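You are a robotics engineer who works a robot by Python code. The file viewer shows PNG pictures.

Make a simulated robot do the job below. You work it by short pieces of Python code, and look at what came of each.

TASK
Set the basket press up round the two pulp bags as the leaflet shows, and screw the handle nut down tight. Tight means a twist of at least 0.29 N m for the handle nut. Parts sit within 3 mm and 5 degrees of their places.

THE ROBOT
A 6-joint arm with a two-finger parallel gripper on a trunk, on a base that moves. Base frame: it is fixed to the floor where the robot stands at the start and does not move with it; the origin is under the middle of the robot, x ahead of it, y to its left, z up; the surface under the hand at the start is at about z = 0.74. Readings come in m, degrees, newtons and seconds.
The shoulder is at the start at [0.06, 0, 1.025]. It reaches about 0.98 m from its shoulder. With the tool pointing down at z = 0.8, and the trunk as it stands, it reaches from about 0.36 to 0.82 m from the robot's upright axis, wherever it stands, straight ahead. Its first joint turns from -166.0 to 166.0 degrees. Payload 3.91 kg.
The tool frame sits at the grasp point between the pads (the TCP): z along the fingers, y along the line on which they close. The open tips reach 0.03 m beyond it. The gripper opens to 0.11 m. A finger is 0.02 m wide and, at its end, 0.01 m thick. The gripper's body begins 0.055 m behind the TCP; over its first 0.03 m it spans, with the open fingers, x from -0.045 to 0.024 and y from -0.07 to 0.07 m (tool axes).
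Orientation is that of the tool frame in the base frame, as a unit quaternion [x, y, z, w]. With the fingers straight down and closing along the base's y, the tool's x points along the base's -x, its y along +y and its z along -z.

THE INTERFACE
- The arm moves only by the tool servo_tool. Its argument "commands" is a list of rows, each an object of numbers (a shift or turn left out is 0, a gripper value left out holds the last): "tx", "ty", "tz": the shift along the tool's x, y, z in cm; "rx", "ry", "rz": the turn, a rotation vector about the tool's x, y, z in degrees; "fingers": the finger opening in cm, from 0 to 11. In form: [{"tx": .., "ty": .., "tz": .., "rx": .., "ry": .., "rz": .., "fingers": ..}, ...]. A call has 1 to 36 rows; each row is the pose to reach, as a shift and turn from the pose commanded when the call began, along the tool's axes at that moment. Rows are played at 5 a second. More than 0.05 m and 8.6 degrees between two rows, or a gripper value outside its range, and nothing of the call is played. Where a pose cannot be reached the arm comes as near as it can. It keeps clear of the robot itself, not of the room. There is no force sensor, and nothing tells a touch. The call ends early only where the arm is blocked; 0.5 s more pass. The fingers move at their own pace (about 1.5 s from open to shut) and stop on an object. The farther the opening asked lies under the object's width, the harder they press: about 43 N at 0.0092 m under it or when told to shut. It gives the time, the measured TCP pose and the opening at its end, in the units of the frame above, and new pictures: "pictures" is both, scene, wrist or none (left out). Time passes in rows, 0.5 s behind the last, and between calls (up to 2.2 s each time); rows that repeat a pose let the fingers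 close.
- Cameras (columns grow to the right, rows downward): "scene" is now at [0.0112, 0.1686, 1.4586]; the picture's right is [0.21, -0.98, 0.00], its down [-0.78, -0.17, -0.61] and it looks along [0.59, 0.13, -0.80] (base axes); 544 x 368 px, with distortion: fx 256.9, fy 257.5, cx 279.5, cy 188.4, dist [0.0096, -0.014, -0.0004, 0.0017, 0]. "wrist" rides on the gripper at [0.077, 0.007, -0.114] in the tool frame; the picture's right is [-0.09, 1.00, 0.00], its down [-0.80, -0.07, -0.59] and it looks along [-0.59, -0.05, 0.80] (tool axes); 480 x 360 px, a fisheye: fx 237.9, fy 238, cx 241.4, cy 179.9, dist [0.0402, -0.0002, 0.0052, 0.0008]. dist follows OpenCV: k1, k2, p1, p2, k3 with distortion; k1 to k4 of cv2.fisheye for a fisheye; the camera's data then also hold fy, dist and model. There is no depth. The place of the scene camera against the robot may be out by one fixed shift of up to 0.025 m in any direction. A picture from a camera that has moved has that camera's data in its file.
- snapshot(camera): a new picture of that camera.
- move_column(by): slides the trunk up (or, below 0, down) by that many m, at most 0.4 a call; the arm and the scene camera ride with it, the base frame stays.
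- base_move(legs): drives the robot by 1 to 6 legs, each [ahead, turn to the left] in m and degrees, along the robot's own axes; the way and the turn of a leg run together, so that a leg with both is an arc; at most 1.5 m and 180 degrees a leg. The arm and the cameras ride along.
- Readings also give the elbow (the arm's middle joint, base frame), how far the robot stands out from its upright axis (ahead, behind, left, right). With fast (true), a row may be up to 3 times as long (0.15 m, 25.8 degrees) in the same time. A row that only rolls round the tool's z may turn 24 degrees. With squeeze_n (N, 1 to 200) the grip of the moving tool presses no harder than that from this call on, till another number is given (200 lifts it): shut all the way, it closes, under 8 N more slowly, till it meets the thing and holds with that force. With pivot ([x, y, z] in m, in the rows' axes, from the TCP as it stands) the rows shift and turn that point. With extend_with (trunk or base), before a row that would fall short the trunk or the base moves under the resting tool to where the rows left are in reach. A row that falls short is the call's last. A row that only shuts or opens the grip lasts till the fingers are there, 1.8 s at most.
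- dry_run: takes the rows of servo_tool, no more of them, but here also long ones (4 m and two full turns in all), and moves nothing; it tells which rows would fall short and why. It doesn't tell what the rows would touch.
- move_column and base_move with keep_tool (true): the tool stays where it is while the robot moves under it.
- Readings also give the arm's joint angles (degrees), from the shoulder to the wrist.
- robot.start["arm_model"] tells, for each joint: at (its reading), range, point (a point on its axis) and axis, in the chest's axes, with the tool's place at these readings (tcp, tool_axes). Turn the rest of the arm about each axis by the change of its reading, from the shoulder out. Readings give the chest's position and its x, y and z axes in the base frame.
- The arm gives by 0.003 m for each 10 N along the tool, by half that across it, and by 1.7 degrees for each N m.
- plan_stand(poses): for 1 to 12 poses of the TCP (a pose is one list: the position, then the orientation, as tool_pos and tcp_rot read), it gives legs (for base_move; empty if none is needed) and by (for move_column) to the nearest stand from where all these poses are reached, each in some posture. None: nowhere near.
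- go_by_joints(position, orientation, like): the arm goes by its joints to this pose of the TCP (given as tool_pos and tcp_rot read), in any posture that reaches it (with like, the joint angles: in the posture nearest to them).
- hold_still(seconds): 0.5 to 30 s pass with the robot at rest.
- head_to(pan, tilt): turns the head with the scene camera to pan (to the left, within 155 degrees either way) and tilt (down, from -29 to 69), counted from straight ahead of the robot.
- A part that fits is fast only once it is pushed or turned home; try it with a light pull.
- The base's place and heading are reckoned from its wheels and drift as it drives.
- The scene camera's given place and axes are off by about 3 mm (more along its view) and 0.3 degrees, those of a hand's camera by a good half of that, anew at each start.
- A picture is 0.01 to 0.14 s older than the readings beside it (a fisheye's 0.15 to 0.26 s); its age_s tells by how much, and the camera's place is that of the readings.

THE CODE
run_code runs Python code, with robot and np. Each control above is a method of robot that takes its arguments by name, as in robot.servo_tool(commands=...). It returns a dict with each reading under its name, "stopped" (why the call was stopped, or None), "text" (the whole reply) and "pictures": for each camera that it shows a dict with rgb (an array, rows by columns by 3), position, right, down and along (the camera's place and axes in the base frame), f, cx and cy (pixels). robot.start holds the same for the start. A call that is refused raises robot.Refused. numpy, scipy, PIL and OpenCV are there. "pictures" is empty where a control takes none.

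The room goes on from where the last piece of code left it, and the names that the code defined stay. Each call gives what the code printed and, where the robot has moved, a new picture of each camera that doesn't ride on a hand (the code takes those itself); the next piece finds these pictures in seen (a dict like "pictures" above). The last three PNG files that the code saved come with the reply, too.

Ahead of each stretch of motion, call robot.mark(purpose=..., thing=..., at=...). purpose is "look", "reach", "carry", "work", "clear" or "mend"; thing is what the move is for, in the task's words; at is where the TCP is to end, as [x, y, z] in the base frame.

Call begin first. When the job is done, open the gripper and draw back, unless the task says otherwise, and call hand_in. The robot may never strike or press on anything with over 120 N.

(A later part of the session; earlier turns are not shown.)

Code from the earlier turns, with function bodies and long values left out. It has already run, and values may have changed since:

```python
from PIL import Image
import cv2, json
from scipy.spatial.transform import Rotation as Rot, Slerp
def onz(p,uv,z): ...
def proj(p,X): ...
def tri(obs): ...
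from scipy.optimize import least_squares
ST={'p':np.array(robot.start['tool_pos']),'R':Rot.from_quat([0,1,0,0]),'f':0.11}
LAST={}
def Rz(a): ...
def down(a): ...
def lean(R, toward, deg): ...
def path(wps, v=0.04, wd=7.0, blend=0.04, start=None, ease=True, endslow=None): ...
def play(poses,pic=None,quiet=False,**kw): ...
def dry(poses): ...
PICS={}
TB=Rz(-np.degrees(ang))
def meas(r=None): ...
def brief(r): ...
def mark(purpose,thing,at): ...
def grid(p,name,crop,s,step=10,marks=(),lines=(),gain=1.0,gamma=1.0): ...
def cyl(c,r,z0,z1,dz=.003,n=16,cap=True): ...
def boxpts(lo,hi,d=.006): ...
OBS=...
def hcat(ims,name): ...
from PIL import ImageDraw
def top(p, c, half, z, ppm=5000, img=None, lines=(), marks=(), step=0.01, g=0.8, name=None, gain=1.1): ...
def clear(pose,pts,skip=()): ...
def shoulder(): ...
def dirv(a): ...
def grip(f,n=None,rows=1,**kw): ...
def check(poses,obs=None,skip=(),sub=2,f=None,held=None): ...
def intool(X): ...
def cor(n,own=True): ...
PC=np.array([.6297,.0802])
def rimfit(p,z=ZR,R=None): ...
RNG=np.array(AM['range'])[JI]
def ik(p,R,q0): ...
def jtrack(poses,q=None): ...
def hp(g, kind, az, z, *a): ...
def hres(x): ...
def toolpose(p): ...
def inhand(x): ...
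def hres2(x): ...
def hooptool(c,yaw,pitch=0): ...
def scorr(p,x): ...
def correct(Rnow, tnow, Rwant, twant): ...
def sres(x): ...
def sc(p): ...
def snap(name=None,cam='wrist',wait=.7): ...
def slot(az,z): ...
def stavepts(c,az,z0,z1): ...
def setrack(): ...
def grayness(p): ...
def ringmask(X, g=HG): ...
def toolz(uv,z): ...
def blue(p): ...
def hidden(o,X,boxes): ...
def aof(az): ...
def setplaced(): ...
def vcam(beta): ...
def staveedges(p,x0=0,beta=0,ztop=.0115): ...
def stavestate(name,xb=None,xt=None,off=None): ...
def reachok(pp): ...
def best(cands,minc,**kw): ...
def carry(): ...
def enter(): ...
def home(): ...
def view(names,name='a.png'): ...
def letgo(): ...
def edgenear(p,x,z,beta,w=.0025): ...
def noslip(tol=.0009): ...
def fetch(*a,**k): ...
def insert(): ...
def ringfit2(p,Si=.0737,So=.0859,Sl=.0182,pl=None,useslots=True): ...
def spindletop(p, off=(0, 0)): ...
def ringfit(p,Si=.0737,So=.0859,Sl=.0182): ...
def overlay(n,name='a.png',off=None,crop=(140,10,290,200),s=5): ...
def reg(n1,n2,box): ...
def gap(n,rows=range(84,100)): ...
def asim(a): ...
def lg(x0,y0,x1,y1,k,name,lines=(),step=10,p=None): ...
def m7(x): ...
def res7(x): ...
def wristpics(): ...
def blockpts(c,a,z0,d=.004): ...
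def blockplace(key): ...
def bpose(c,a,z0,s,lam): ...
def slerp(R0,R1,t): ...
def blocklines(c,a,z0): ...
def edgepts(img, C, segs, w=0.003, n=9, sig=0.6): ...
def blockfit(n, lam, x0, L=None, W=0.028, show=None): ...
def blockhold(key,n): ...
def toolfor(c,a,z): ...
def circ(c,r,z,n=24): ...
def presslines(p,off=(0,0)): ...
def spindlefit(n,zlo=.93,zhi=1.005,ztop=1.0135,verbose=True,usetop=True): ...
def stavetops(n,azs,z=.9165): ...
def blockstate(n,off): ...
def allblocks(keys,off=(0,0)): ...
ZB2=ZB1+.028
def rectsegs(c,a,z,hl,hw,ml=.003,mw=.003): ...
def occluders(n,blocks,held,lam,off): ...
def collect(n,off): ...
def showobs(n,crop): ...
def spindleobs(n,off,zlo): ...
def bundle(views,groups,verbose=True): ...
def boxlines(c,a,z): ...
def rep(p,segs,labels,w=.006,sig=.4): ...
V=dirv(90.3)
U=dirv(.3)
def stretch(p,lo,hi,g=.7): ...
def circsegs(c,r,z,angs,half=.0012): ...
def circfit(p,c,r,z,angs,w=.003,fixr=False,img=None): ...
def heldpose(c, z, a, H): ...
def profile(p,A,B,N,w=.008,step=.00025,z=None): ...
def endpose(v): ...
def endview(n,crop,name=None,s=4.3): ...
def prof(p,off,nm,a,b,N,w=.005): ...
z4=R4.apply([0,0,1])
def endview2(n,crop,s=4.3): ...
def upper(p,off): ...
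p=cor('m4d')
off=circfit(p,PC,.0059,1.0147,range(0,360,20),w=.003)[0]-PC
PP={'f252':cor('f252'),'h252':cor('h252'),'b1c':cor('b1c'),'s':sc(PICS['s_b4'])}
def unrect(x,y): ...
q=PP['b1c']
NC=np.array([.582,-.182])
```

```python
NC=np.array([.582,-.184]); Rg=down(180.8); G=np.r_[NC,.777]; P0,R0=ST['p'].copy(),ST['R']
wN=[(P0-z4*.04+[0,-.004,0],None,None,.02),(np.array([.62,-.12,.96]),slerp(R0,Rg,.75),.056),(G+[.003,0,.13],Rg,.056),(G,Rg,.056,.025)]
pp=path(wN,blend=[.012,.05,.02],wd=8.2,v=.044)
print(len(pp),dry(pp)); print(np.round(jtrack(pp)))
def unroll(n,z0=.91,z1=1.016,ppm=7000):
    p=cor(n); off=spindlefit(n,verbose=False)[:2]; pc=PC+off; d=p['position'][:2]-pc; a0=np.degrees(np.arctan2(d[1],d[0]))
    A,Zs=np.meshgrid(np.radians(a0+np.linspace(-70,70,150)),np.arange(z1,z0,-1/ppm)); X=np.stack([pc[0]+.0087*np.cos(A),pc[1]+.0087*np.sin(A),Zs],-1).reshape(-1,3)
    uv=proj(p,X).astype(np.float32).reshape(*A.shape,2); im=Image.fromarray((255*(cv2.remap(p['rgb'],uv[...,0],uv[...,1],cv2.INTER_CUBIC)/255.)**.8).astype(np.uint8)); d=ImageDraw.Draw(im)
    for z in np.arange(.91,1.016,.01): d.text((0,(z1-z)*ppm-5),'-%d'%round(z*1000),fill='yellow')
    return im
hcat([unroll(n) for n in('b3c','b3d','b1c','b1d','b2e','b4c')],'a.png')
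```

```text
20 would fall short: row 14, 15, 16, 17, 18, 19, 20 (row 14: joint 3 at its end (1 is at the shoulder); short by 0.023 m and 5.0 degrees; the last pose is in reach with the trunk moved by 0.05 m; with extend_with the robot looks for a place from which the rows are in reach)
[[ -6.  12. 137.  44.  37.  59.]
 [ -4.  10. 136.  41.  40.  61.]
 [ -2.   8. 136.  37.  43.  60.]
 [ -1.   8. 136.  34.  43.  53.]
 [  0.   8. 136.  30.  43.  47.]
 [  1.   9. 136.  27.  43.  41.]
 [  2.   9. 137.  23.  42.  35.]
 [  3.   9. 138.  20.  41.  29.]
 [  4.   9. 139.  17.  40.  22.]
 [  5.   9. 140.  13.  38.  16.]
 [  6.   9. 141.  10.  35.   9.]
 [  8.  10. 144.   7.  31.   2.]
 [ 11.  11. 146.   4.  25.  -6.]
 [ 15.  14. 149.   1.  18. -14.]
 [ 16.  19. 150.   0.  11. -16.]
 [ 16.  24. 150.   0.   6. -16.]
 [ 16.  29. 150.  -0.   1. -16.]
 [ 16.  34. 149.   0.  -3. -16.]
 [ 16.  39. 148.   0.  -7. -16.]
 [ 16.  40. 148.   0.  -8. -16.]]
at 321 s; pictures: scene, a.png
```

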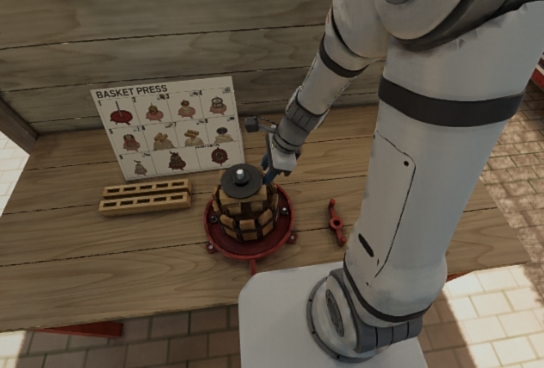

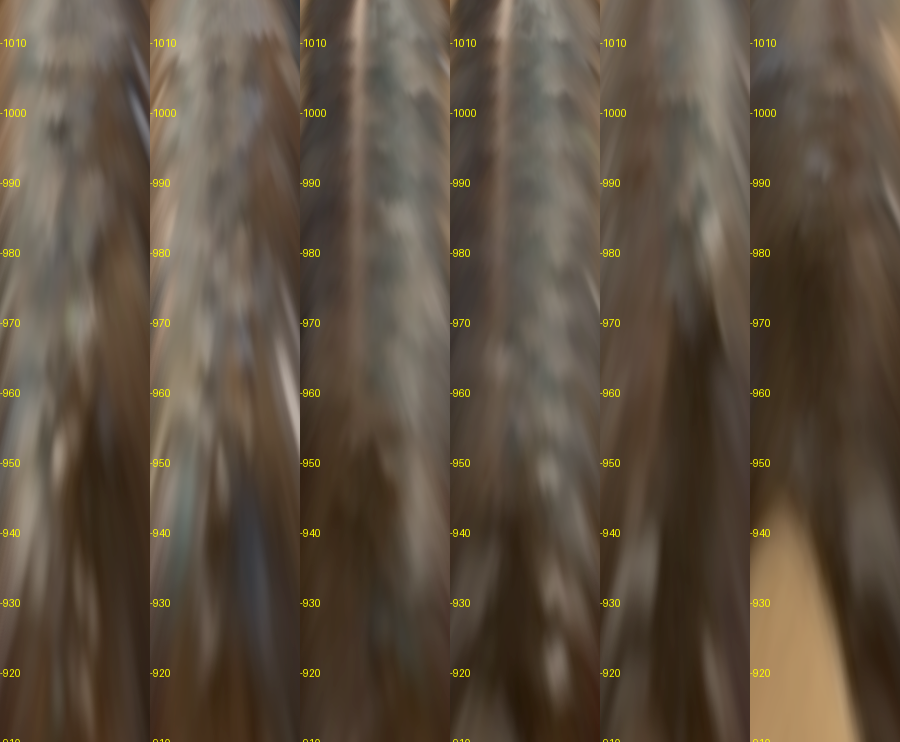

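```python
print({k:v for k,v in LAST.items() if k not in('text','pictures')})
OBS['nut']=np.r_[cyl(NC,.02,.74,.7645,n=30),boxpts(np.r_[NC+[-.064,-.007],.745],np.r_[NC+[.064,.007],.758],.003),cyl(NC+[.064,.001],.008,.745,.789),cyl(NC-[.064,.001],.008,.745,.789)]
A1=np.r_[NC+[.09,0],.84]
pp=path([(P0-z4*.04+[0,-.004,0],None,None,.02),(np.array([.668,-.13,.96]),slerp(R0,Rg,.7),.056),(A1,Rg,.056)],blend=[.012,.05],wd=8.2,v=.044)
cc=check(pp,obs=['spindle','placed','p1','p3','p2','p4','washer','nut','tray'],sub=4); d=dry(pp); print(len(pp),cc,d,reachok(pp)); print(np.round(jtrack(pp)[-1]))
```

```text
{'stopped': None, 'time_s': 321.0, 'tool_pos': [0.5597, 0.3516, 0.9701], 'tcp_rot': [0.48, 0.851, 0.105, -0.189], 'opening': 0.0382, 'joint angles': [-6.2, 12.6, 0.0, 136.9, 45.0, 36.3, 58.5], 'elbow': [0.4281, 0.1405, 1.4547], "joints allow a turn about the tool's z of": [110.0, -230.0], 'trunk travel left (down, up)': [-0.499, 0.111], 'robot x, y, heading': [0.2806, 0.0315, 31.3], 'stands out': [0.462, 0.26, 0.263, 0.263], 'chest position': [0.2804, 0.036, 1.0734], 'chest axes': [[0.8516, 0.5242, -0.0001], [-0.5242, 0.8516, 0.0], [0.0001, 0.0001, 1.0]], 'head pan, tilt': [-7.9, 58.0]}
15 {'spindle': (36.0, 'tip-', 0), 'placed': (23.4, 'tip+', 0), 'p3': (5.6, 'tip+', 0), 'p2': (12.2, 'fin-', 0), 'p4': (0.3, 'tip-', 0), 'washer': (4.7, 'tip-', 0), 'nut': (31.3, 'tip+', 14)} every row is in reach True
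[ 12.  31. 136.   0.  13. -12.]
at 321 s; pictures: scene
```

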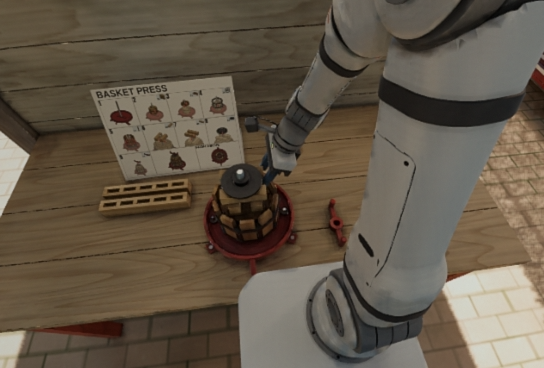

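```python
A1=np.r_[NC+[.11,0],.835]
pp=path([(P0-z4*.04+[0,-.004,0],None,None,.02),(np.array([.678,-.13,.96]),slerp(R0,Rg,.7),.056),(A1,Rg,.056)],blend=[.012,.05],wd=8.2,v=.044)
assert dry(pp).startswith('every')
mark('reach','handle nut',G); play(pp)
def basepose(r):
    x,y,h=r['robot x, y, heading']; return TB.apply([x,y,0]),TB*Rz(h)
b0=basepose(LAST); m0=meas(); st0=(ST['p'].copy(),ST['R'])
r=robot.base_move(legs=[[-.11,0]]); LAST.update(r); b1=basepose(r); print(r['stopped'],b0[0],b1[0],np.degrees((b1[1]*b0[1].inv()).as_rotvec()))
dR=b1[1]*b0[1].inv(); ST['p']=b1[0]+dR.apply(st0[0]-b0[0]); ST['R']=dR*st0[1]; brief(r)
OBS['chest']=OBS['chest']+(b1[0]-b0[0])
snap('na'); p=cor('na')
def nutlines(c,a,z0):
    c=np.array(c[:2]); e=dirv(a)[:2]
    return [circ(c,.02,z0+.025),circ(c,.0095,z0+.025),circ(c,.02,z0),circ(c+e*.064,.008,z0+.049),circ(c-e*.064,.008,z0+.049)]
grid(p,'a.png',(170,0,310,210),5,step=20,gamma=.7,lines=nutlines(NC,.8,.7395))
```

```text
t 324.5 pos [ 0.692  -0.1829  0.834 ] err mm [-0.   1.1 -1. ] deg [ 0.1 -0.   0. ] open 0.0552 J [11.4, 33.3, 0.0, 132.3, 0.4, 14.3, -12.0] chestz 1.0734  
None [ 0.2568 -0.1173  0.    ] [ 0.1452 -0.1123  0.    ] [0.  0.  0.3]
t 326.0 pos [ 0.5819 -0.1833  0.8328] err mm [ 1.2 -6.6 -2.2] deg [ 0.1 -0.  -0.3] open 0.0552 J [11.4, 33.2, 0.0, 132.3, 0.3, 14.4, -11.8] chestz 1.0729
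at 326 s; pictures: scene, a.png
```

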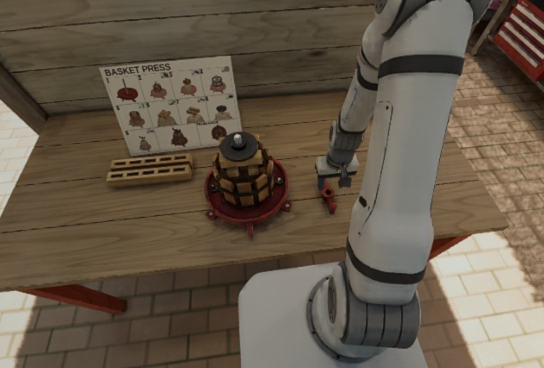

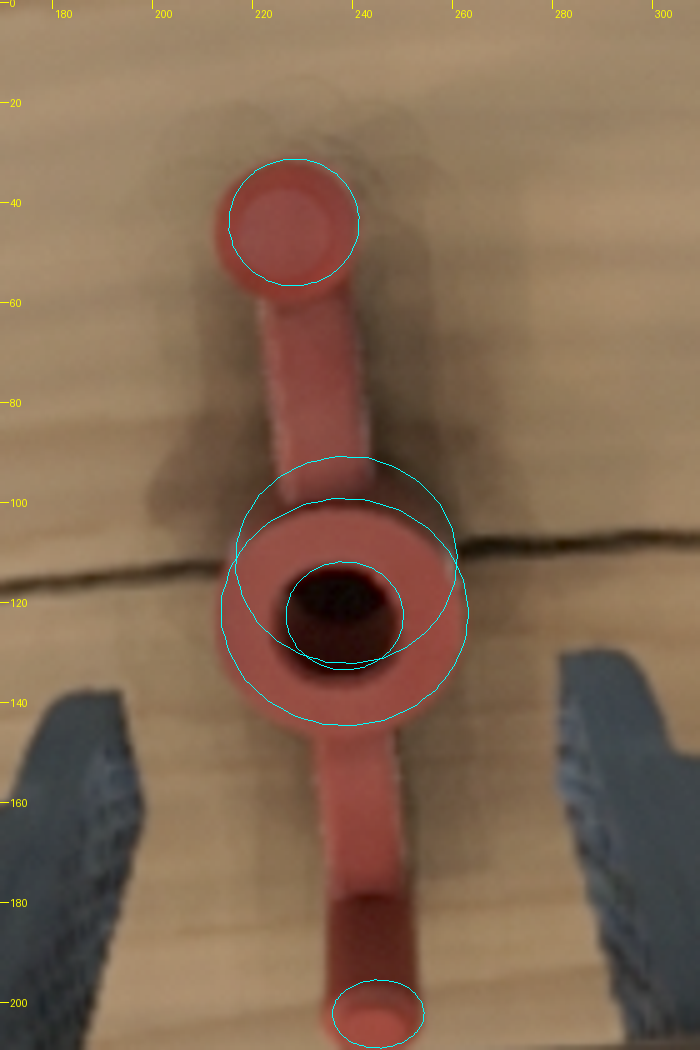

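```python
ST['p']=st0[0]+[-.110,-.0005,-.0005]; ST['R']=st0[1]; brief(r)
tp,tR=toolpose(p); print('tool',(tp-ST['p'])*1000,np.degrees((ST['R'].inv()*tR).as_rotvec()))
for z in(.763,.765,.767): print(z,circfit(p,NC+[.002,-.001],.02,z,list(range(30,151,12))+list(range(210,331,12)),w=.003),circfit(p,NC+[.002,-.001],.01,z,range(0,360,20),w=.003))
print(circfit(p,NC-[.063,.002],.0088,.786,list(range(40,321,15)),w=.003))
```

```text
t 326.0 pos [ 0.5819 -0.1833  0.8328] err mm [-0.1  1.2 -1.7] deg [ 0.1 -0.   0. ] open 0.0552 J [11.4, 33.2, 0.0, 132.3, 0.3, 14.4, -11.8] chestz 1.0729  
tool [-0.0794  0.8834 -0.4474] [-0.0565 -0.0759 -0.0909]
0.763 (array([ 0.5844, -0.1853]), np.float64(0.020387254763181473), np.float64(0.35), 42) (array([ 0.5842, -0.1858]), np.float64(0.010550361418927965), np.float64(0.55), 36)
0.765 (array([ 0.5835, -0.1852]), np.float64(0.02016044935701193), np.float64(0.35), 42) (array([ 0.5833, -0.1857]), np.float64(0.01042398574362175), np.float64(0.54), 36)
0.767 (array([ 0.5827, -0.1851]), np.float64(0.019935500793358027), np.float64(0.35), 42) (array([ 0.5825, -0.1856]), np.float64(0.010303015205483327), np.float64(0.52), 36)
(array([ 0.5192, -0.1861]), np.float64(0.00901678314105158), np.float64(0.12), 38)
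at 326 s; pictures: none, as the robot has not moved
```

```python
NC=np.array([.5831,-.1852]); G=np.r_[NC+[.0001,-.0009],.7785]
play(path([(G,Rg,.054,.02)])); r=grip(0.0,200); snap('nb'); p=cor('nb'); C=vcam(0)|{'rgb':p['rgb']}
for z in(.011,.013,.015): print(z,circfit(C,[0,0],.02,z,list(range(30,61,8))+list(range(120,151,8))+list(range(210,241,8))+list(range(300,331,8)),w=.003),circfit(C,[0,0],.0103,z,range(0,360,20),w=.003))
print(toolpose(p)[0])
grid(C,'a.png',(170,0,310,210),5,step=20,gamma=.7,lines=[circ([0,0],.02,.013),circ([0,0],.0103,.013),circ([.064,0],.009,-.008)])
```

```text
t 327.6 pos [ 0.5834 -0.1846  0.7758] err mm [ 0.2  1.5 -2.7] deg [ 0.2  0.2 -0.1] open 0.0541 J [11.5, 42.2, 0.0, 130.4, 0.6, 7.4, -12.2] chestz 1.074  
t 328.6 pos [ 0.5834 -0.1846  0.7757] err mm [ 0.2  1.5 -2.8] deg [ 0.2  0.2 -0.1] open 0.0396 J [11.5, 42.2, 0.0, 130.4, 0.6, 7.5, -12.2] chestz 1.074  
0.011 (array([0., 0.]), np.float64(0.020051708137884695), np.float64(0.44), 27) (array([-0.0002, -0.0007]), np.float64(0.010525352447523598), np.float64(0.65), 36)
0.013 (array([-0.0013, -0.0002]), np.float64(0.02035748379173084), np.float64(0.44), 28) (array([-0.0015, -0.0008]), np.float64(0.01071103453311097), np.float64(0.66), 36)
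0.015 (array([-0.0021, -0.0002]), np.float64(0.02099540716377468), np.float64(0.64), 26) (array([-0.0026, -0.0011]), np.float64(0.010790672937297447), np.float64(0.66), 34)
[ 0.5849 -0.1844  0.7785]
at 329 s; pictures: scene, a.png
```

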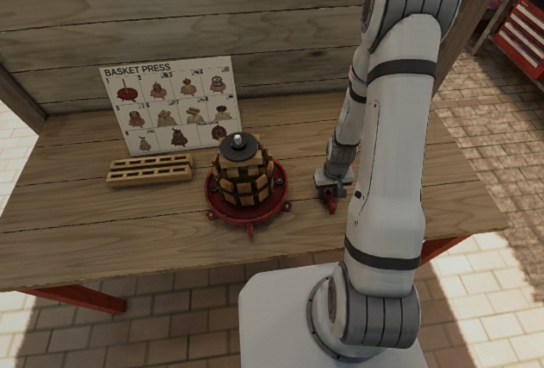

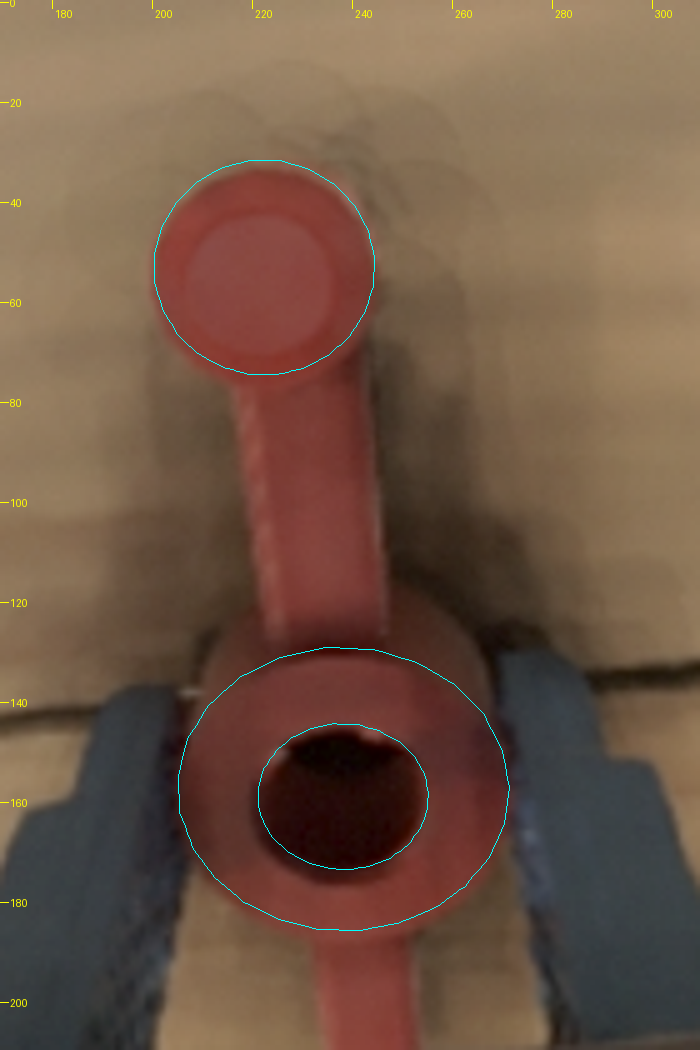

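```python
NH=dict(x=-.0005,z=.038,beta=0); HN=intool(OBS.pop('nut')+[.001,-.001,0])
OBS['p4']=blockpts(PC+[.0283,.0003],90.3,ZB2,.002)
A0=9.0; H=np.r_[PC+[-.027,-.03],1.0147+.009+NH['z']]; P0=ST['p'].copy()
pp=path([(P0+[0,0,.04],None,None,.025),(np.array([.585,-.15,.96]),down(262)),(np.array([.59,-.05,1.075]),down(325)),(H,down(360+A0),None,.03)],blend=[.015,.06,.04],wd=8.3,v=.044)
cc=check(pp,obs=['spindle','placed','p1','p3','p2','p4','washer','tray','hoop'],f=.04,held=HN); d=dry(pp); print(len(pp),cc,d,reachok(pp)); print(np.round(jtrack(pp)[[0,5,10,15,-1]]))
```

```text
26 {'spindle': (21.5, 'tip-', 25), 'held/spindle': (15.3, 25), 'washer': (39.7, 'tip-', 25), 'held/washer': (31.3, 25)} every row is in reach True
[[  12.   41.  131.    0.    8.  -12.]
 [   9.   27.  133.    0.   20.  -42.]
 [   6.   17.  132.    0.   32.  -79.]
 [  -2.    8.  128.    0.   44. -112.]
 [ -22.   10.  117.    0.   53. -166.]]
at 329 s; pictures: scene
```

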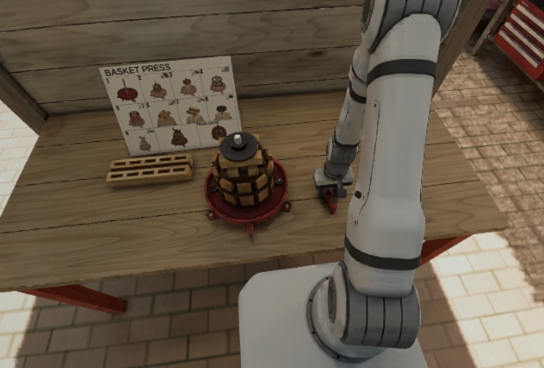

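```python
mark('carry','handle nut',np.r_[PC,1.045]); play(pp); snap('nc'); p=cor('nc'); C=vcam(0)|{'rgb':p['rgb']}
hubang=list(range(30,61,8))+list(range(120,151,8))+list(range(210,241,8))+list(range(300,331,8))
print('hub',circfit(C,[0,0],.02,.0118,hubang,w=.003))
st=circfit(p,PC,.0059,1.0147,range(0,360,20),w=.004); off=st[0]-PC; tp,tR=toolpose(p); print('spindle',np.round(off*1000,1),st[1:],'tool',(tp-ST['p'])*1000,np.degrees((ST['R'].inv()*tR).as_rotvec()))
grid(p,'a.png',(90,0,320,210),4.5,step=20,gamma=.7,lines=presslines(p,off)[:1]+allblocks(['b3','b1','b2','b4'],off)+[circ(PC+off,.05,.978,48),circ(PC+off,.02,.992)])
```

```text
t 334.3 pos [0.6017 0.0512 1.06  ] err mm [-1.   1.  -1.7] deg [ 0.2 -0.   0. ] open 0.0396 J [-22.1, 10.4, 0.0, 117.0, 0.1, 52.5, -166.3] chestz 1.074  
hub (array([-0.0006, -0.    ]), np.float64(0.020124267323732258), np.float64(0.58), 30)
spindle [-1.9  1. ] (np.float64(0.006960241176911526), np.float64(0.81), 35) tool [-2.1431  2.4712 -2.5835] [ 0.1242  0.1876 -0.06  ]
at 334 s; pictures: scene, a.png
```

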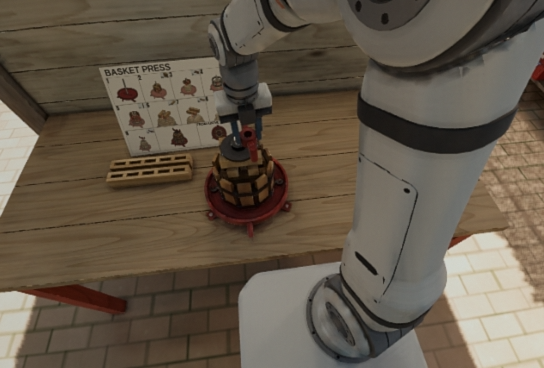

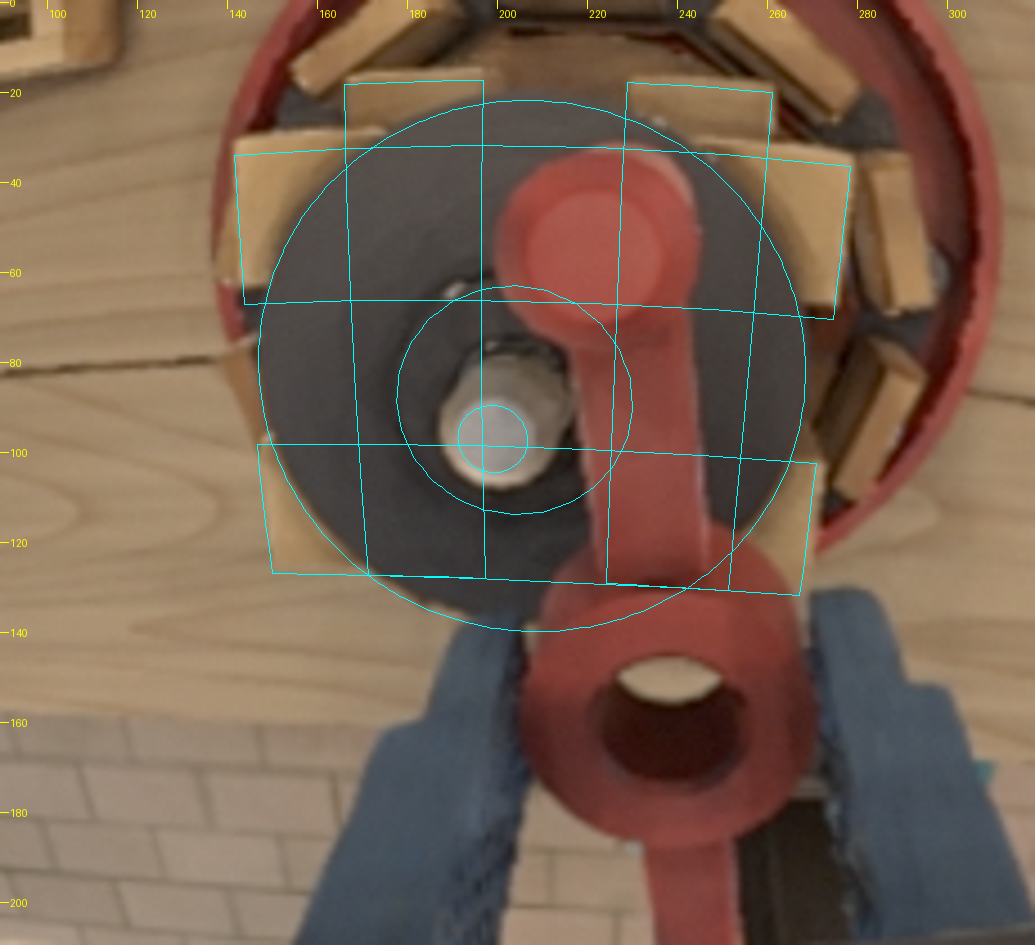

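```python
st=circfit(p,PC+[-.002,.001],.0059,1.0147,range(0,360,15),w=.0012,fixr=True); off=st[0]-PC; print('spindle',np.round(off*1000,1),st[1:])
rim=circfit(p,PC,.05,.978,list(range(20,150,8))+list(range(-110,-40,8)),w=.004); print('plate',np.round((rim[0]-PC)*1000,1),rim[1:])
print('tray',rimfit(p)[0][:2]-PC,rimfit(p))
grid(p,'a.png',(175,65,225,115),14,step=10,gamma=.8,lines=[circ(PC+off,.0059,1.0147),circ(PC+off,.0087,1.009)])
o0=np.zeros(2)
prof(p,o0,'b4 outer L',(.042,.036,.971),(.042,.052,.971),U); prof(p,o0,'b4 outer R',(.042,-.036,.971),(.042,-.052,.971),U)
prof(p,o0,'b4 inner L',(.014,.0515,.971),(.014,.054,.971),U); prof(p,o0,'b4 inner R',(.014,-.0505,.971),(.014,-.053,.971),U)
prof(p,o0,'b2 outer L',(-.042,.036,.971),(-.042,.052,.971),U); prof(p,o0,'b2 inner R',(-.014,-.0505,.971),(-.014,-.054,.971),U)
prof(p,o0,'b1 end',(.0545,.022,.943),(.0545,.038,.943),U); prof(p,o0,'b3 end',(.0545,-.022,.943),(.0545,-.038,.943),U)
print(p['position']-np.r_[PC,0])
```

```text
spindle [-1.3  0.6] (0.0059, np.float64(0.37), 17)
plate [0.3 0.8] (np.float64(0.05039199773416668), np.float64(0.88), 46)
Traceback (most recent call last):
  File "code173", line 4, in <module>
    print('tray',rimfit(p)[0][:2]-PC,rimfit(p))
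                 ~~~~~~^^^
  File "code46", line 4, in rimfit
    E=rimpts(p,R=.1345,z=z); X=onz(p,E,z)[:,:2]
  File "code34", line 6, in rimpts
    img=redness(p); C=circ(c,R,z,0,360,240); E=edges(p,C,img,w=4,thr=.02,mask=lambda a:a[1]<200)
                      ~~~~^^^^^^^^^^^^^^^^^
TypeError: circ() takes from 3 to 4 positional arguments but 6 were given
at 334 s; pictures: none, as the robot has not moved
```

```python
grid(p,'a.png',(175,65,225,115),14,step=10,gamma=.8,lines=[circ(PC+off,.0059,1.0147),circ(PC+off,.0087,1.009)])
o0=np.zeros(2)
prof(p,o0,'b4 outer L',(.042,.036,.971),(.042,.052,.971),U); prof(p,o0,'b4 outer R',(.042,-.036,.971),(.042,-.052,.971),U)
prof(p,o0,'b4 inner L',(.014,.0515,.971),(.014,.054,.971),U); prof(p,o0,'b4 inner R',(.014,-.0505,.971),(.014,-.053,.971),U)
prof(p,o0,'b2 outer L',(-.042,.036,.971),(-.042,.052,.971),U); prof(p,o0,'b2 inner R',(-.014,-.0505,.971),(-.014,-.054,.971),U)
prof(p,o0,'b1 end',(.0545,.022,.943),(.0545,.038,.943),U); prof(p,o0,'b3 end',(.0545,-.022,.943),(.0545,-.038,.943),U)
prof(p,o0,'b4 L end',(.02,.0545,.971),(.039,.0545,.971),V); prof(p,o0,'b4 R end',(.02,-.0545,.971),(.039,-.0545,.971),V)
prof(p,o0,'b2 L end',(-.02,.0545,.971),(-.039,.0545,.971),V); prof(p,o0,'b2 R end',(-.02,-.0545,.971),(-.03,-.0545,.971),V)
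prof(p,o0,'b1 outer',(.045,.042,.943),(.053,.042,.943),V); prof(p,o0,'b3 outer',(.045,-.042,.943),(.053,-.042,.943),V)
prof(p,o0,'top u',(0,.002,1.0147),(0,-.002,1.0147),U,.014); prof(p,o0,'top v',(0,0,1.0147),(-.002,0,1.0147),V,.014)
print(p['position']-np.r_[PC,0])
```

```text
b4 outer L [(-2.2, 0.94), (1.8, -13.71)]
   b4 outer R [(-3.7, 0.81), (-1.0, 2.01), (1.0, -13.11)]
   b4 inner L [(-3.0, -0.7), (2.0, 10.54), (3.8, -0.46)]
   b4 inner R [(-2.2, -0.38), (1.3, 10.51), (4.5, -0.56)]
   b2 outer L [(-3.2, -0.59), (0.5, -1.85)]
   b2 inner R [(-1.0, -4.66), (4.3, -1.45)]
   b1 end [(-1.5, 3.0), (0.5, -10.97)]
   b3 end [(-3.7, 1.4), (0.0, -9.79), (4.3, -0.94)]
   b4 L end [(-1.0, 1.09), (1.5, -6.41)]
   b4 R end [(-3.5, -2.37), (0.3, 11.26)]
   b2 L end [(-4.5, 2.05), (-1.5, 1.71), (0.5, -1.92)]
   b2 R end [(-4.5, -1.94), (-3.5, -1.88), (-0.7, 9.66), (3.8, -1.45)]
   b1 outer [(0.5, -5.37)]
   b3 outer [(-3.7, -0.41), (0.3, 10.01), (2.3, -1.6), (4.0, 0.83)]
   top u [(-13.0, 0.41), (-10.7, -0.66), (-8.7, 19.03), (-6.5, -6.7), (-0.7, 0.36), (0.5, -0.7), (4.8, -7.72), (9.5, -3.7), (11.5, -7.65), (13.5, -3.91)]
   top v [(-12.2, -9.48), (-9.0, 8.23), (-5.7, 8.54), (-2.2, 0.56), (-1.0, 1.11), (0.3, 0.54), (2.5, 1.51), (4.5, 0.39), (6.5, -3.44), (8.5, -14.41), (10.5, 1.16)]
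[ 0.0453 -0.0248  1.1685]
at 334 s; pictures: a.png
```

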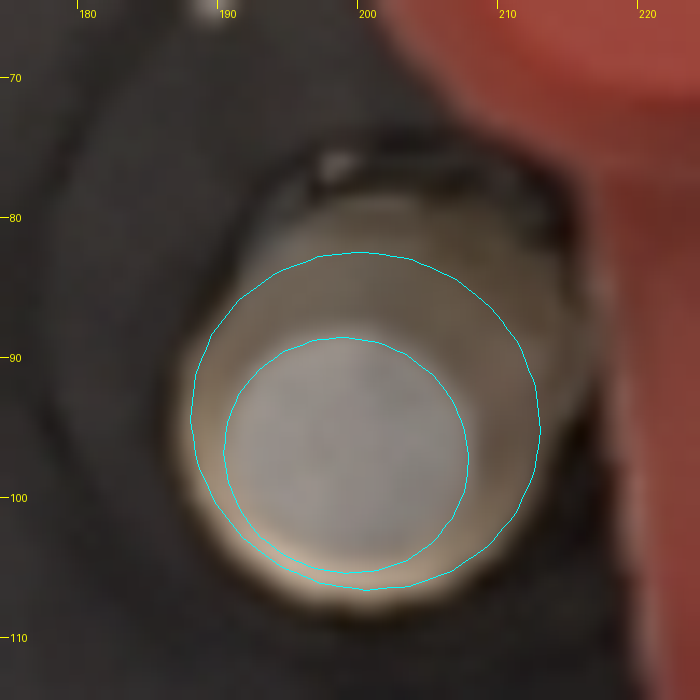

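```python
off=np.array([-.0006,.0004]); tw=tp+tR.apply([-.0006,0,.038])-np.r_[off,0]; tw[2]=ST['p'][2]-.0022-.038
Q0=ST['p']+np.r_[PC,1.0147]-tw; print(Q0-np.r_[PC,0])   # command that puts the nut's bottom on the spindle's top
pp=path([(Q0+[0,0,.006],None,None,.018),(Q0+[0,0,-.007],None,None,.004)],blend=.003)
print(np.round([(q[0]-Q0)*1000 for q in pp],1).tolist())
play(pp); snap('nd'); p=cor('nd'); C=vcam(0)|{'rgb':p['rgb']}
print('hub',circfit(C,[0,0],.02,.0118,hubang,w=.003),'tool',(toolpose(p)[0]-ST['p'])*1000)
hcat([grid(p,None,(130,0,330,210),3,step=20,gamma=.7,lines=[circ(PC,.05,.978,48)]+allblocks(['b4'])),grid(C,None,(195,115,285,200),7,step=10,gamma=.5,lines=[circ([-.0006,0],.0059,.031)])],'a.png')
```

```text
[ 0.002  -0.0021  1.0549]
[[-25.1, -24.2, 6.7], [-14.2, -13.6, 6.4], [-1.9, -1.8, 6.0], [0.0, 0.0, 1.4], [0.0, 0.0, -2.4], [0.0, 0.0, -5.8], [0.0, 0.0, -7.0]]
t 335.9 pos [0.6325 0.0804 1.0488] err mm [0.7 2.3 0.9] deg [ 0.1 -0.2 -0.2] open 0.0397 J [-23.8, 16.0, 0.0, 111.4, 0.1, 52.5, -164.4] chestz 1.0741  
hub (array([-0.0006, -0.0002]), np.float64(0.0200249206828456), np.float64(0.47), 26) tool [-0.6986  2.5716  1.0405]
at 336 s; pictures: scene, a.png
```

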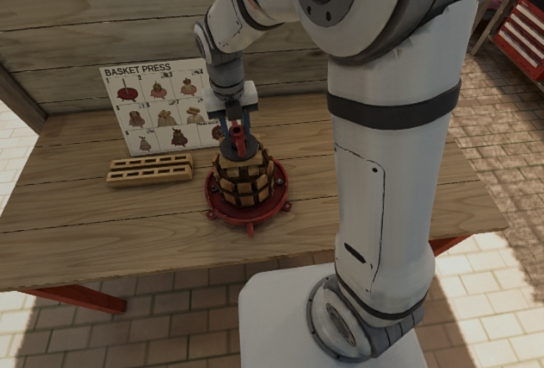

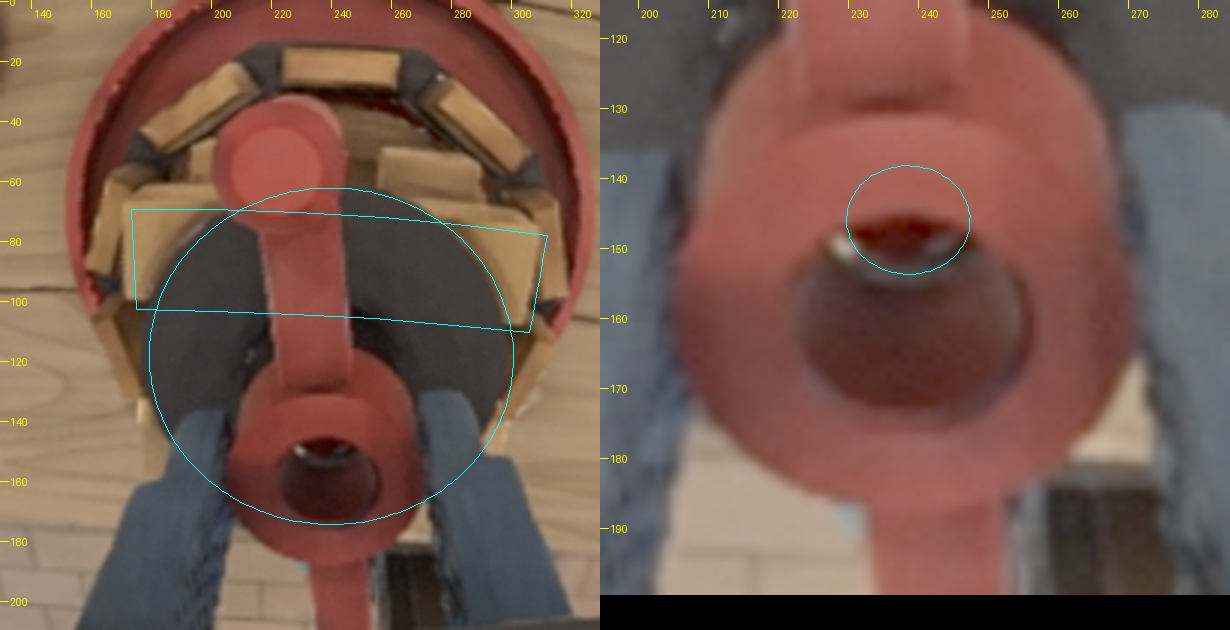

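```python
def rollrows(deg,dz=0.,f=None,step=22.,start=None,ease=True):
    p0,R0,f0=start or (ST['p'],ST['R'],ST['f']); f=f0 if f is None else f; T=abs(deg)/step; e=min(1.5,T) if ease else 0; N=max(1,int(np.ceil(T+e))); out=[]
    for k in range(1,N+1):
        t=k/N*(T+e); x=(t*t/(2*e) if t<e else (t-e/2 if t<T else T-(T+e-t)**2/(2*e))) if e else t; x=min(x/T,1)
        out.append((p0+R0.apply([0,0,dz*x]),R0*Rot.from_euler('z',deg*x,degrees=True),f))
    return out
LOG=[]
def nutview(n,name=None):
    snap(n); p=cor(n); C=vcam(0)|{'rgb':p['rgb']}; tp,tR=toolpose(p); m=meas()
    e=np.degrees((ST['R'].inv()*m[1]).as_rotvec()); e2=np.degrees((ST['R'].inv()*tR).as_rotvec())
    kn=circfit(C,[.0634,0],.009,-.009,list(range(-130,131,13)),w=.004)
    print('  z cmd %.4f read %.4f cam %.4f | roll lag %.2f %.2f | knob angle %.2f r %.1f'%(ST['p'][2],m[0][2],tp[2],-e[2],-e2[2],np.degrees(np.arctan2(kn[0][1],kn[0][0]+.0006)),kn[1]*1000))
    ims=[grid(p,None,(130,0,330,210),3,step=20,gamma=.7),grid(C,None,(195,115,285,205),7,step=10,gamma=.5)]
    if name: hcat(ims,name)
    return ims
mark('work','handle nut',ST['p']-[0,0,.003])
pp=rollrows(165,.001,step=15)
try: play(pp,squeeze_n=18)
except robot.Refused as ex: print('refused',ex)
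nutview('ne','a.png');
```

```text
t 338.9 pos [0.63   0.0799 1.0457] err mm [-1.7  1.8 -1.2] deg [0.  0.1 0.2] open 0.0398 J [-23.8, 16.3, 0.0, 111.4, 0.1, 52.4, 0.3] chestz 1.0735  
  z cmd 1.0469 read 1.0457 cam 1.0460 | roll lag 0.22 0.23 | knob angle 0.52 r 9.4
at 339 s; pictures: scene, a.png
```

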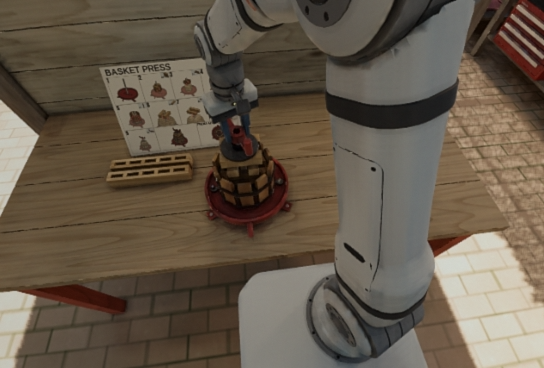

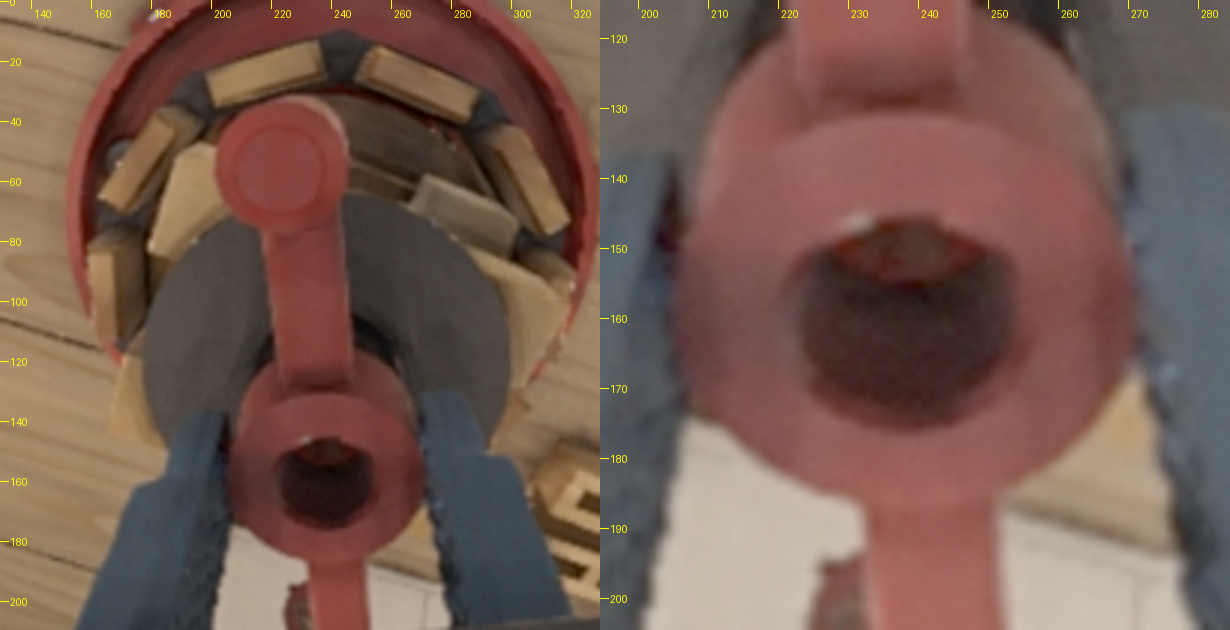

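```python
play(rollrows(165,.003,step=20))
nutview('nf','a.png');
```

```text
t 341.2 pos [0.6307 0.0799 1.0434] err mm [-1.   1.7 -0.5] deg [ 0.1 -0.2  0.1] open 0.0398 J [-23.9, 16.3, 0.0, 111.7, 0.1, 51.7, 165.3] chestz 1.0735  
  z cmd 1.0439 read 1.0434 cam 1.0452 | roll lag 0.09 0.26 | knob angle -1.42 r 9.7
at 341 s; pictures: scene, a.png
```

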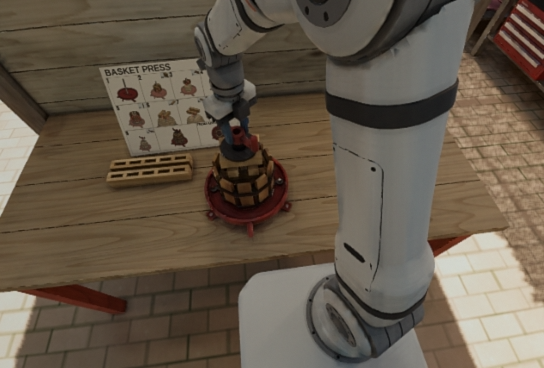

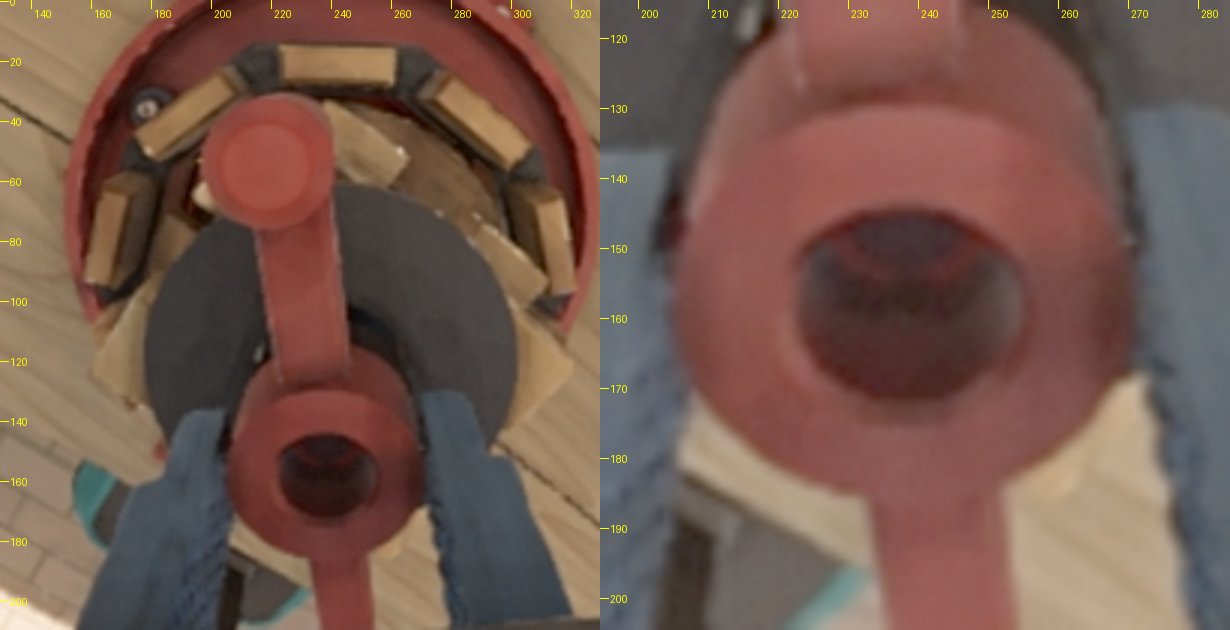

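```python
def circz(C,c,r,z,angs,w=.003):
    x=np.r_[c,z]
    for ww in(w,w*.6):
        E=edgepts(C['rgb'],C,circsegs(x[:2],r,x[2],angs),ww); Q=np.array([q for k,q,g in E])
        o=least_squares(lambda x:(np.linalg.norm(onz(C,Q,x[2])[:,:2]-x[:2],axis=1)-r)*1000,x,x_scale=.001,loss='soft_l1',f_scale=.2); x=o.x
    return np.round(x*1000,1),round(o.fun.std(),2),len(Q)
rimang=list(range(8,104,4))+list(range(-104,-36,4))
def gapof(n,z0=.066):
    C=vcam(0)|{'rgb':PICS[n]['rgb']}; a=circz(C,[0,0],.0501,z0,rimang,.004); b=circz(C,[0,0],.02,.0118,list(range(20,71,5))+list(range(125,161,5))+list(range(200,236,5))+list(range(290,341,5)))
    print(n,'plate',a,'hub',b,'gap %.1f'%(a[0][2]-14-b[0][2]-26))
for n in('nd','ne','nf'): gapof(n)
S=seen['scene']; hcat([grid(S,None,(215,115,265,175),10,step=10,gamma=.55)],'a.png')
```

```text
nd plate (array([ 0.1, -1.4, 69.5]), np.float64(0.87), 76) hub (array([-0.4,  0. , 11.3]), np.float64(0.49), 67) gap 18.2
ne plate (array([-1.8, -0.9, 67.3]), np.float64(0.77), 77) hub (array([-0.8, -0.1, 12.5]), np.float64(0.37), 71) gap 14.8
nf plate (array([ 0.1,  0.6, 65.7]), np.float64(0.48), 81) hub (array([-0. , -0.1, 12.3]), np.float64(0.43), 70) gap 13.4
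at 341 s; pictures: a.png
```

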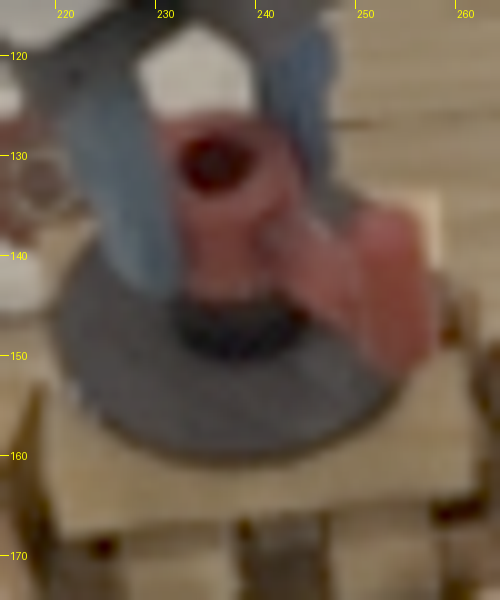

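```python
def azof(R): x=R.apply([1,0,0]); return np.degrees(np.arctan2(x[1],x[0]))
ERRXY=np.array([-.0008,.0019])     # true minus commanded, at the spindle
RK,rk=.064,.009
def pusher(kaz,a):
    # centre of the shut finger tips that touches the knob (azimuth kaz) from behind
    t=dirv(kaz-90)[:2]; ex,ey=dirv(a)[:2],dirv(a+90)[:2]
    return PC+(RK+.001)*dirv(kaz)[:2]-rk*t-.0105*(np.tanh(2.2*t@ex)*ex+np.tanh(2.2*t@ey)*ey)
def contact(c,a,guess):
    ex,ey=dirv(a)[:2],dirv(a+90)[:2]
    for k in np.arange(guess+12,guess-25,-.2):
        d=PC+RK*dirv(k)[:2]-c; q=np.array([d@ex,d@ey]); n=np.sign(q)*np.maximum(np.abs(q)-[.01,.0105],0)
        if np.linalg.norm(n)>=rk: N=(n[0]*ex+n[1]*ey)/np.linalg.norm(n); return k,np.degrees(np.arccos(N@dirv(k-90)[:2]))
def crank(k0,k1,a0,a1,z0,z1,step=22.,easein=True):
    T=(k0-k1)/step; out=[]; e=2.; N=int(np.ceil(T+(e if easein else e/2)))
    for i in range(1,N+1):
        if easein: t=i/N*(T+e); x=t*t/(2*e) if t<e else (t-e/2 if t<T else T-(T+e-t)**2/(2*e))
        else: t=i/N*(T+e/2); x=t if t<T-e/2 else T-(T+e/2-t)**2/(2*e)
        x=x/T; k=k0+(k1-k0)*x; a=a0+(a1-a0)*x
        out.append((np.r_[pusher(k,a)-ERRXY,z0+(z1-z0)*x],RB*Rot.from_euler('z',-(a-AB),degrees=True),0.,k,a))
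    return out
RB=ST['R']; AB=azof(RB); KN=AB+1.4; P0=ST['p'].copy(); print(AB,KN)
zc=P0[2]+.024
ent=[(P0,RB,.05)]+[(np.r_[PC+r_*dirv(az_)[:2]-ERRXY,z_],RB*Rot.from_euler('z',-(a_-AB),degrees=True),f_) for r_,az_,z_,a_,f_ in
   ((.001,130,P0[2]+.011,AB,.05),(.003,130,zc,AB+3,.045),(.014,130,zc+.001,AB+8,0),(.031,126,zc,AB+14,0),(.048,118,zc-.002,AB+21,0),(.061,106,zc-.006,AB+28,0),(.067,92,zc-.009,AB+35,0),(.068,79,zc-.010,AB+42,0))]
cr=crank(KN+20,KN-485,AB+42,AB+240,zc-.010,zc-.016,easein=True)
print(len(ent),len(cr)); print([(round(q[3]),)+tuple(np.round(contact(q[0][:2]+ERRXY,q[4],q[3]),0).tolist()) for q in cr])
pp=ent+[q[:3] for q in cr]
def nutpts(k,z0):
    e=dirv(k)[:2]; return np.r_[cyl(PC,.02,z0,z0+.026,n=30),Rz(k).apply(boxpts((-.064,-.0065,z0+.01),(.064,.0065,z0+.023),.003))+np.r_[PC,0],cyl(PC+.064*e,.009,z0+.01,z0+.049),cyl(PC-.064*e,.009,z0+.01,z0+.049)]
OBS['nut']=nutpts(KN,P0[2]-.038)-np.r_[ERRXY,0]
for f_ in(None,):
    print([ (round(clear((q[0],q[1],f),OBS['nut'])[0]*1000,1)) for q,f in zip(pp,[.05,.05,.05,.05,.04,.028,.014,0,0,0,0,0])])
print(check(pp[3:],obs=['washer','p2','p4','spindle'],f=.02),dry(pp),np.round(jtrack(pp)[[0,8,-1]]))
print(np.round([np.linalg.norm(pp[i+1][0]-pp[i][0])*1000 for i in range(len(pp)-1)]))
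```

```text
39.000000000000014 40.40000000000001
9 25
[(55, 54.0, 4.0), (38, 38.0, 11.0), (17, 17.0, 9.0), (-5, -6.0, 15.0), (-27, -28.0, 7.0), (-49, -50.0, 6.0), (-71, -73.0, 8.0), (-93, -94.0, 14.0), (-115, -115.0, 5.0), (-137, -138.0, 10.0), (-159, -160.0, 10.0), (-181, -181.0, 3.0), (-203, -204.0, 5.0), (-225, -226.0, 16.0), (-247, -247.0, 2.0), (-269, -270.0, 7.0), (-291, -292.0, 12.0), (-313, -313.0, 1.0), (-335, -336.0, 1.0), (-357, -357.0, 19.0), (-379, -379.0, 2.0), (-401, -402.0, 4.0), (-423, -423.0, 16.0), (-439, -439.0, 4.0), (-445, -445.0, 4.0)]
[4.1, 4.0, 6.3, 7.0, 6.0, 4.9, 23.1, 32.2, 17.4, 11.6, -0.8, -3.4]
{'washer': (34.4, 'tip+', 0), 'spindle': (11.9, 'tip+', 0)} every row is in reach [[-24.  16. 111.   0.  52. 165.]
 [-30.  21. 103.   0.  57. 130.]
 [-15.  16. 111.   0.  53. -83.]]
[11. 13. 11. 17. 18. 18. 17. 15.  8. 18. 28. 26. 24. 28. 26. 24. 28. 26. 25. 29. 25. 25. 29. 25. 25. 29. 25. 25. 29. 24. 25. 22.  7.]
at 341 s; pictures: scene
```

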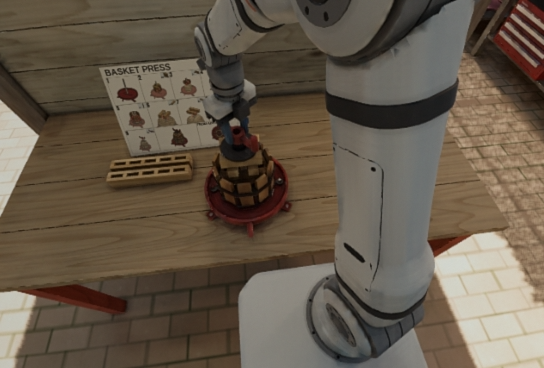

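```python
cr=crank(KN+20,KN-485,AB+42,AB+230,zc-.010,zc-.016)
pp=ent+[q[:3] for q in cr]
mark('work','handle nut',pp[-1][0]); play(pp); snap('ng'); p=cor('ng'); KN2=KN-485
print((toolpose(p)[0]-ST['p'])*1000)
grid(p,'a.png',(120,40,380,215),4.5,step=20,gamma=.6,lines=[circ(PC,.05,.978,48),circ(PC,.02,.992)]+nutlines(PC,KN2,.999))
```

```text
t 348.7 pos [0.655  0.0156 1.0512] err mm [-0.8 -1.2 -0.7] deg [-0.  -0.  -0.1] open 0.0001 J [-15.5, 16.0, 0.0, 110.8, -0.1, 53.2, -72.7] chestz 1.0735  
[-0.5631  1.8632 -2.3697]
at 349 s; pictures: scene, a.png
```

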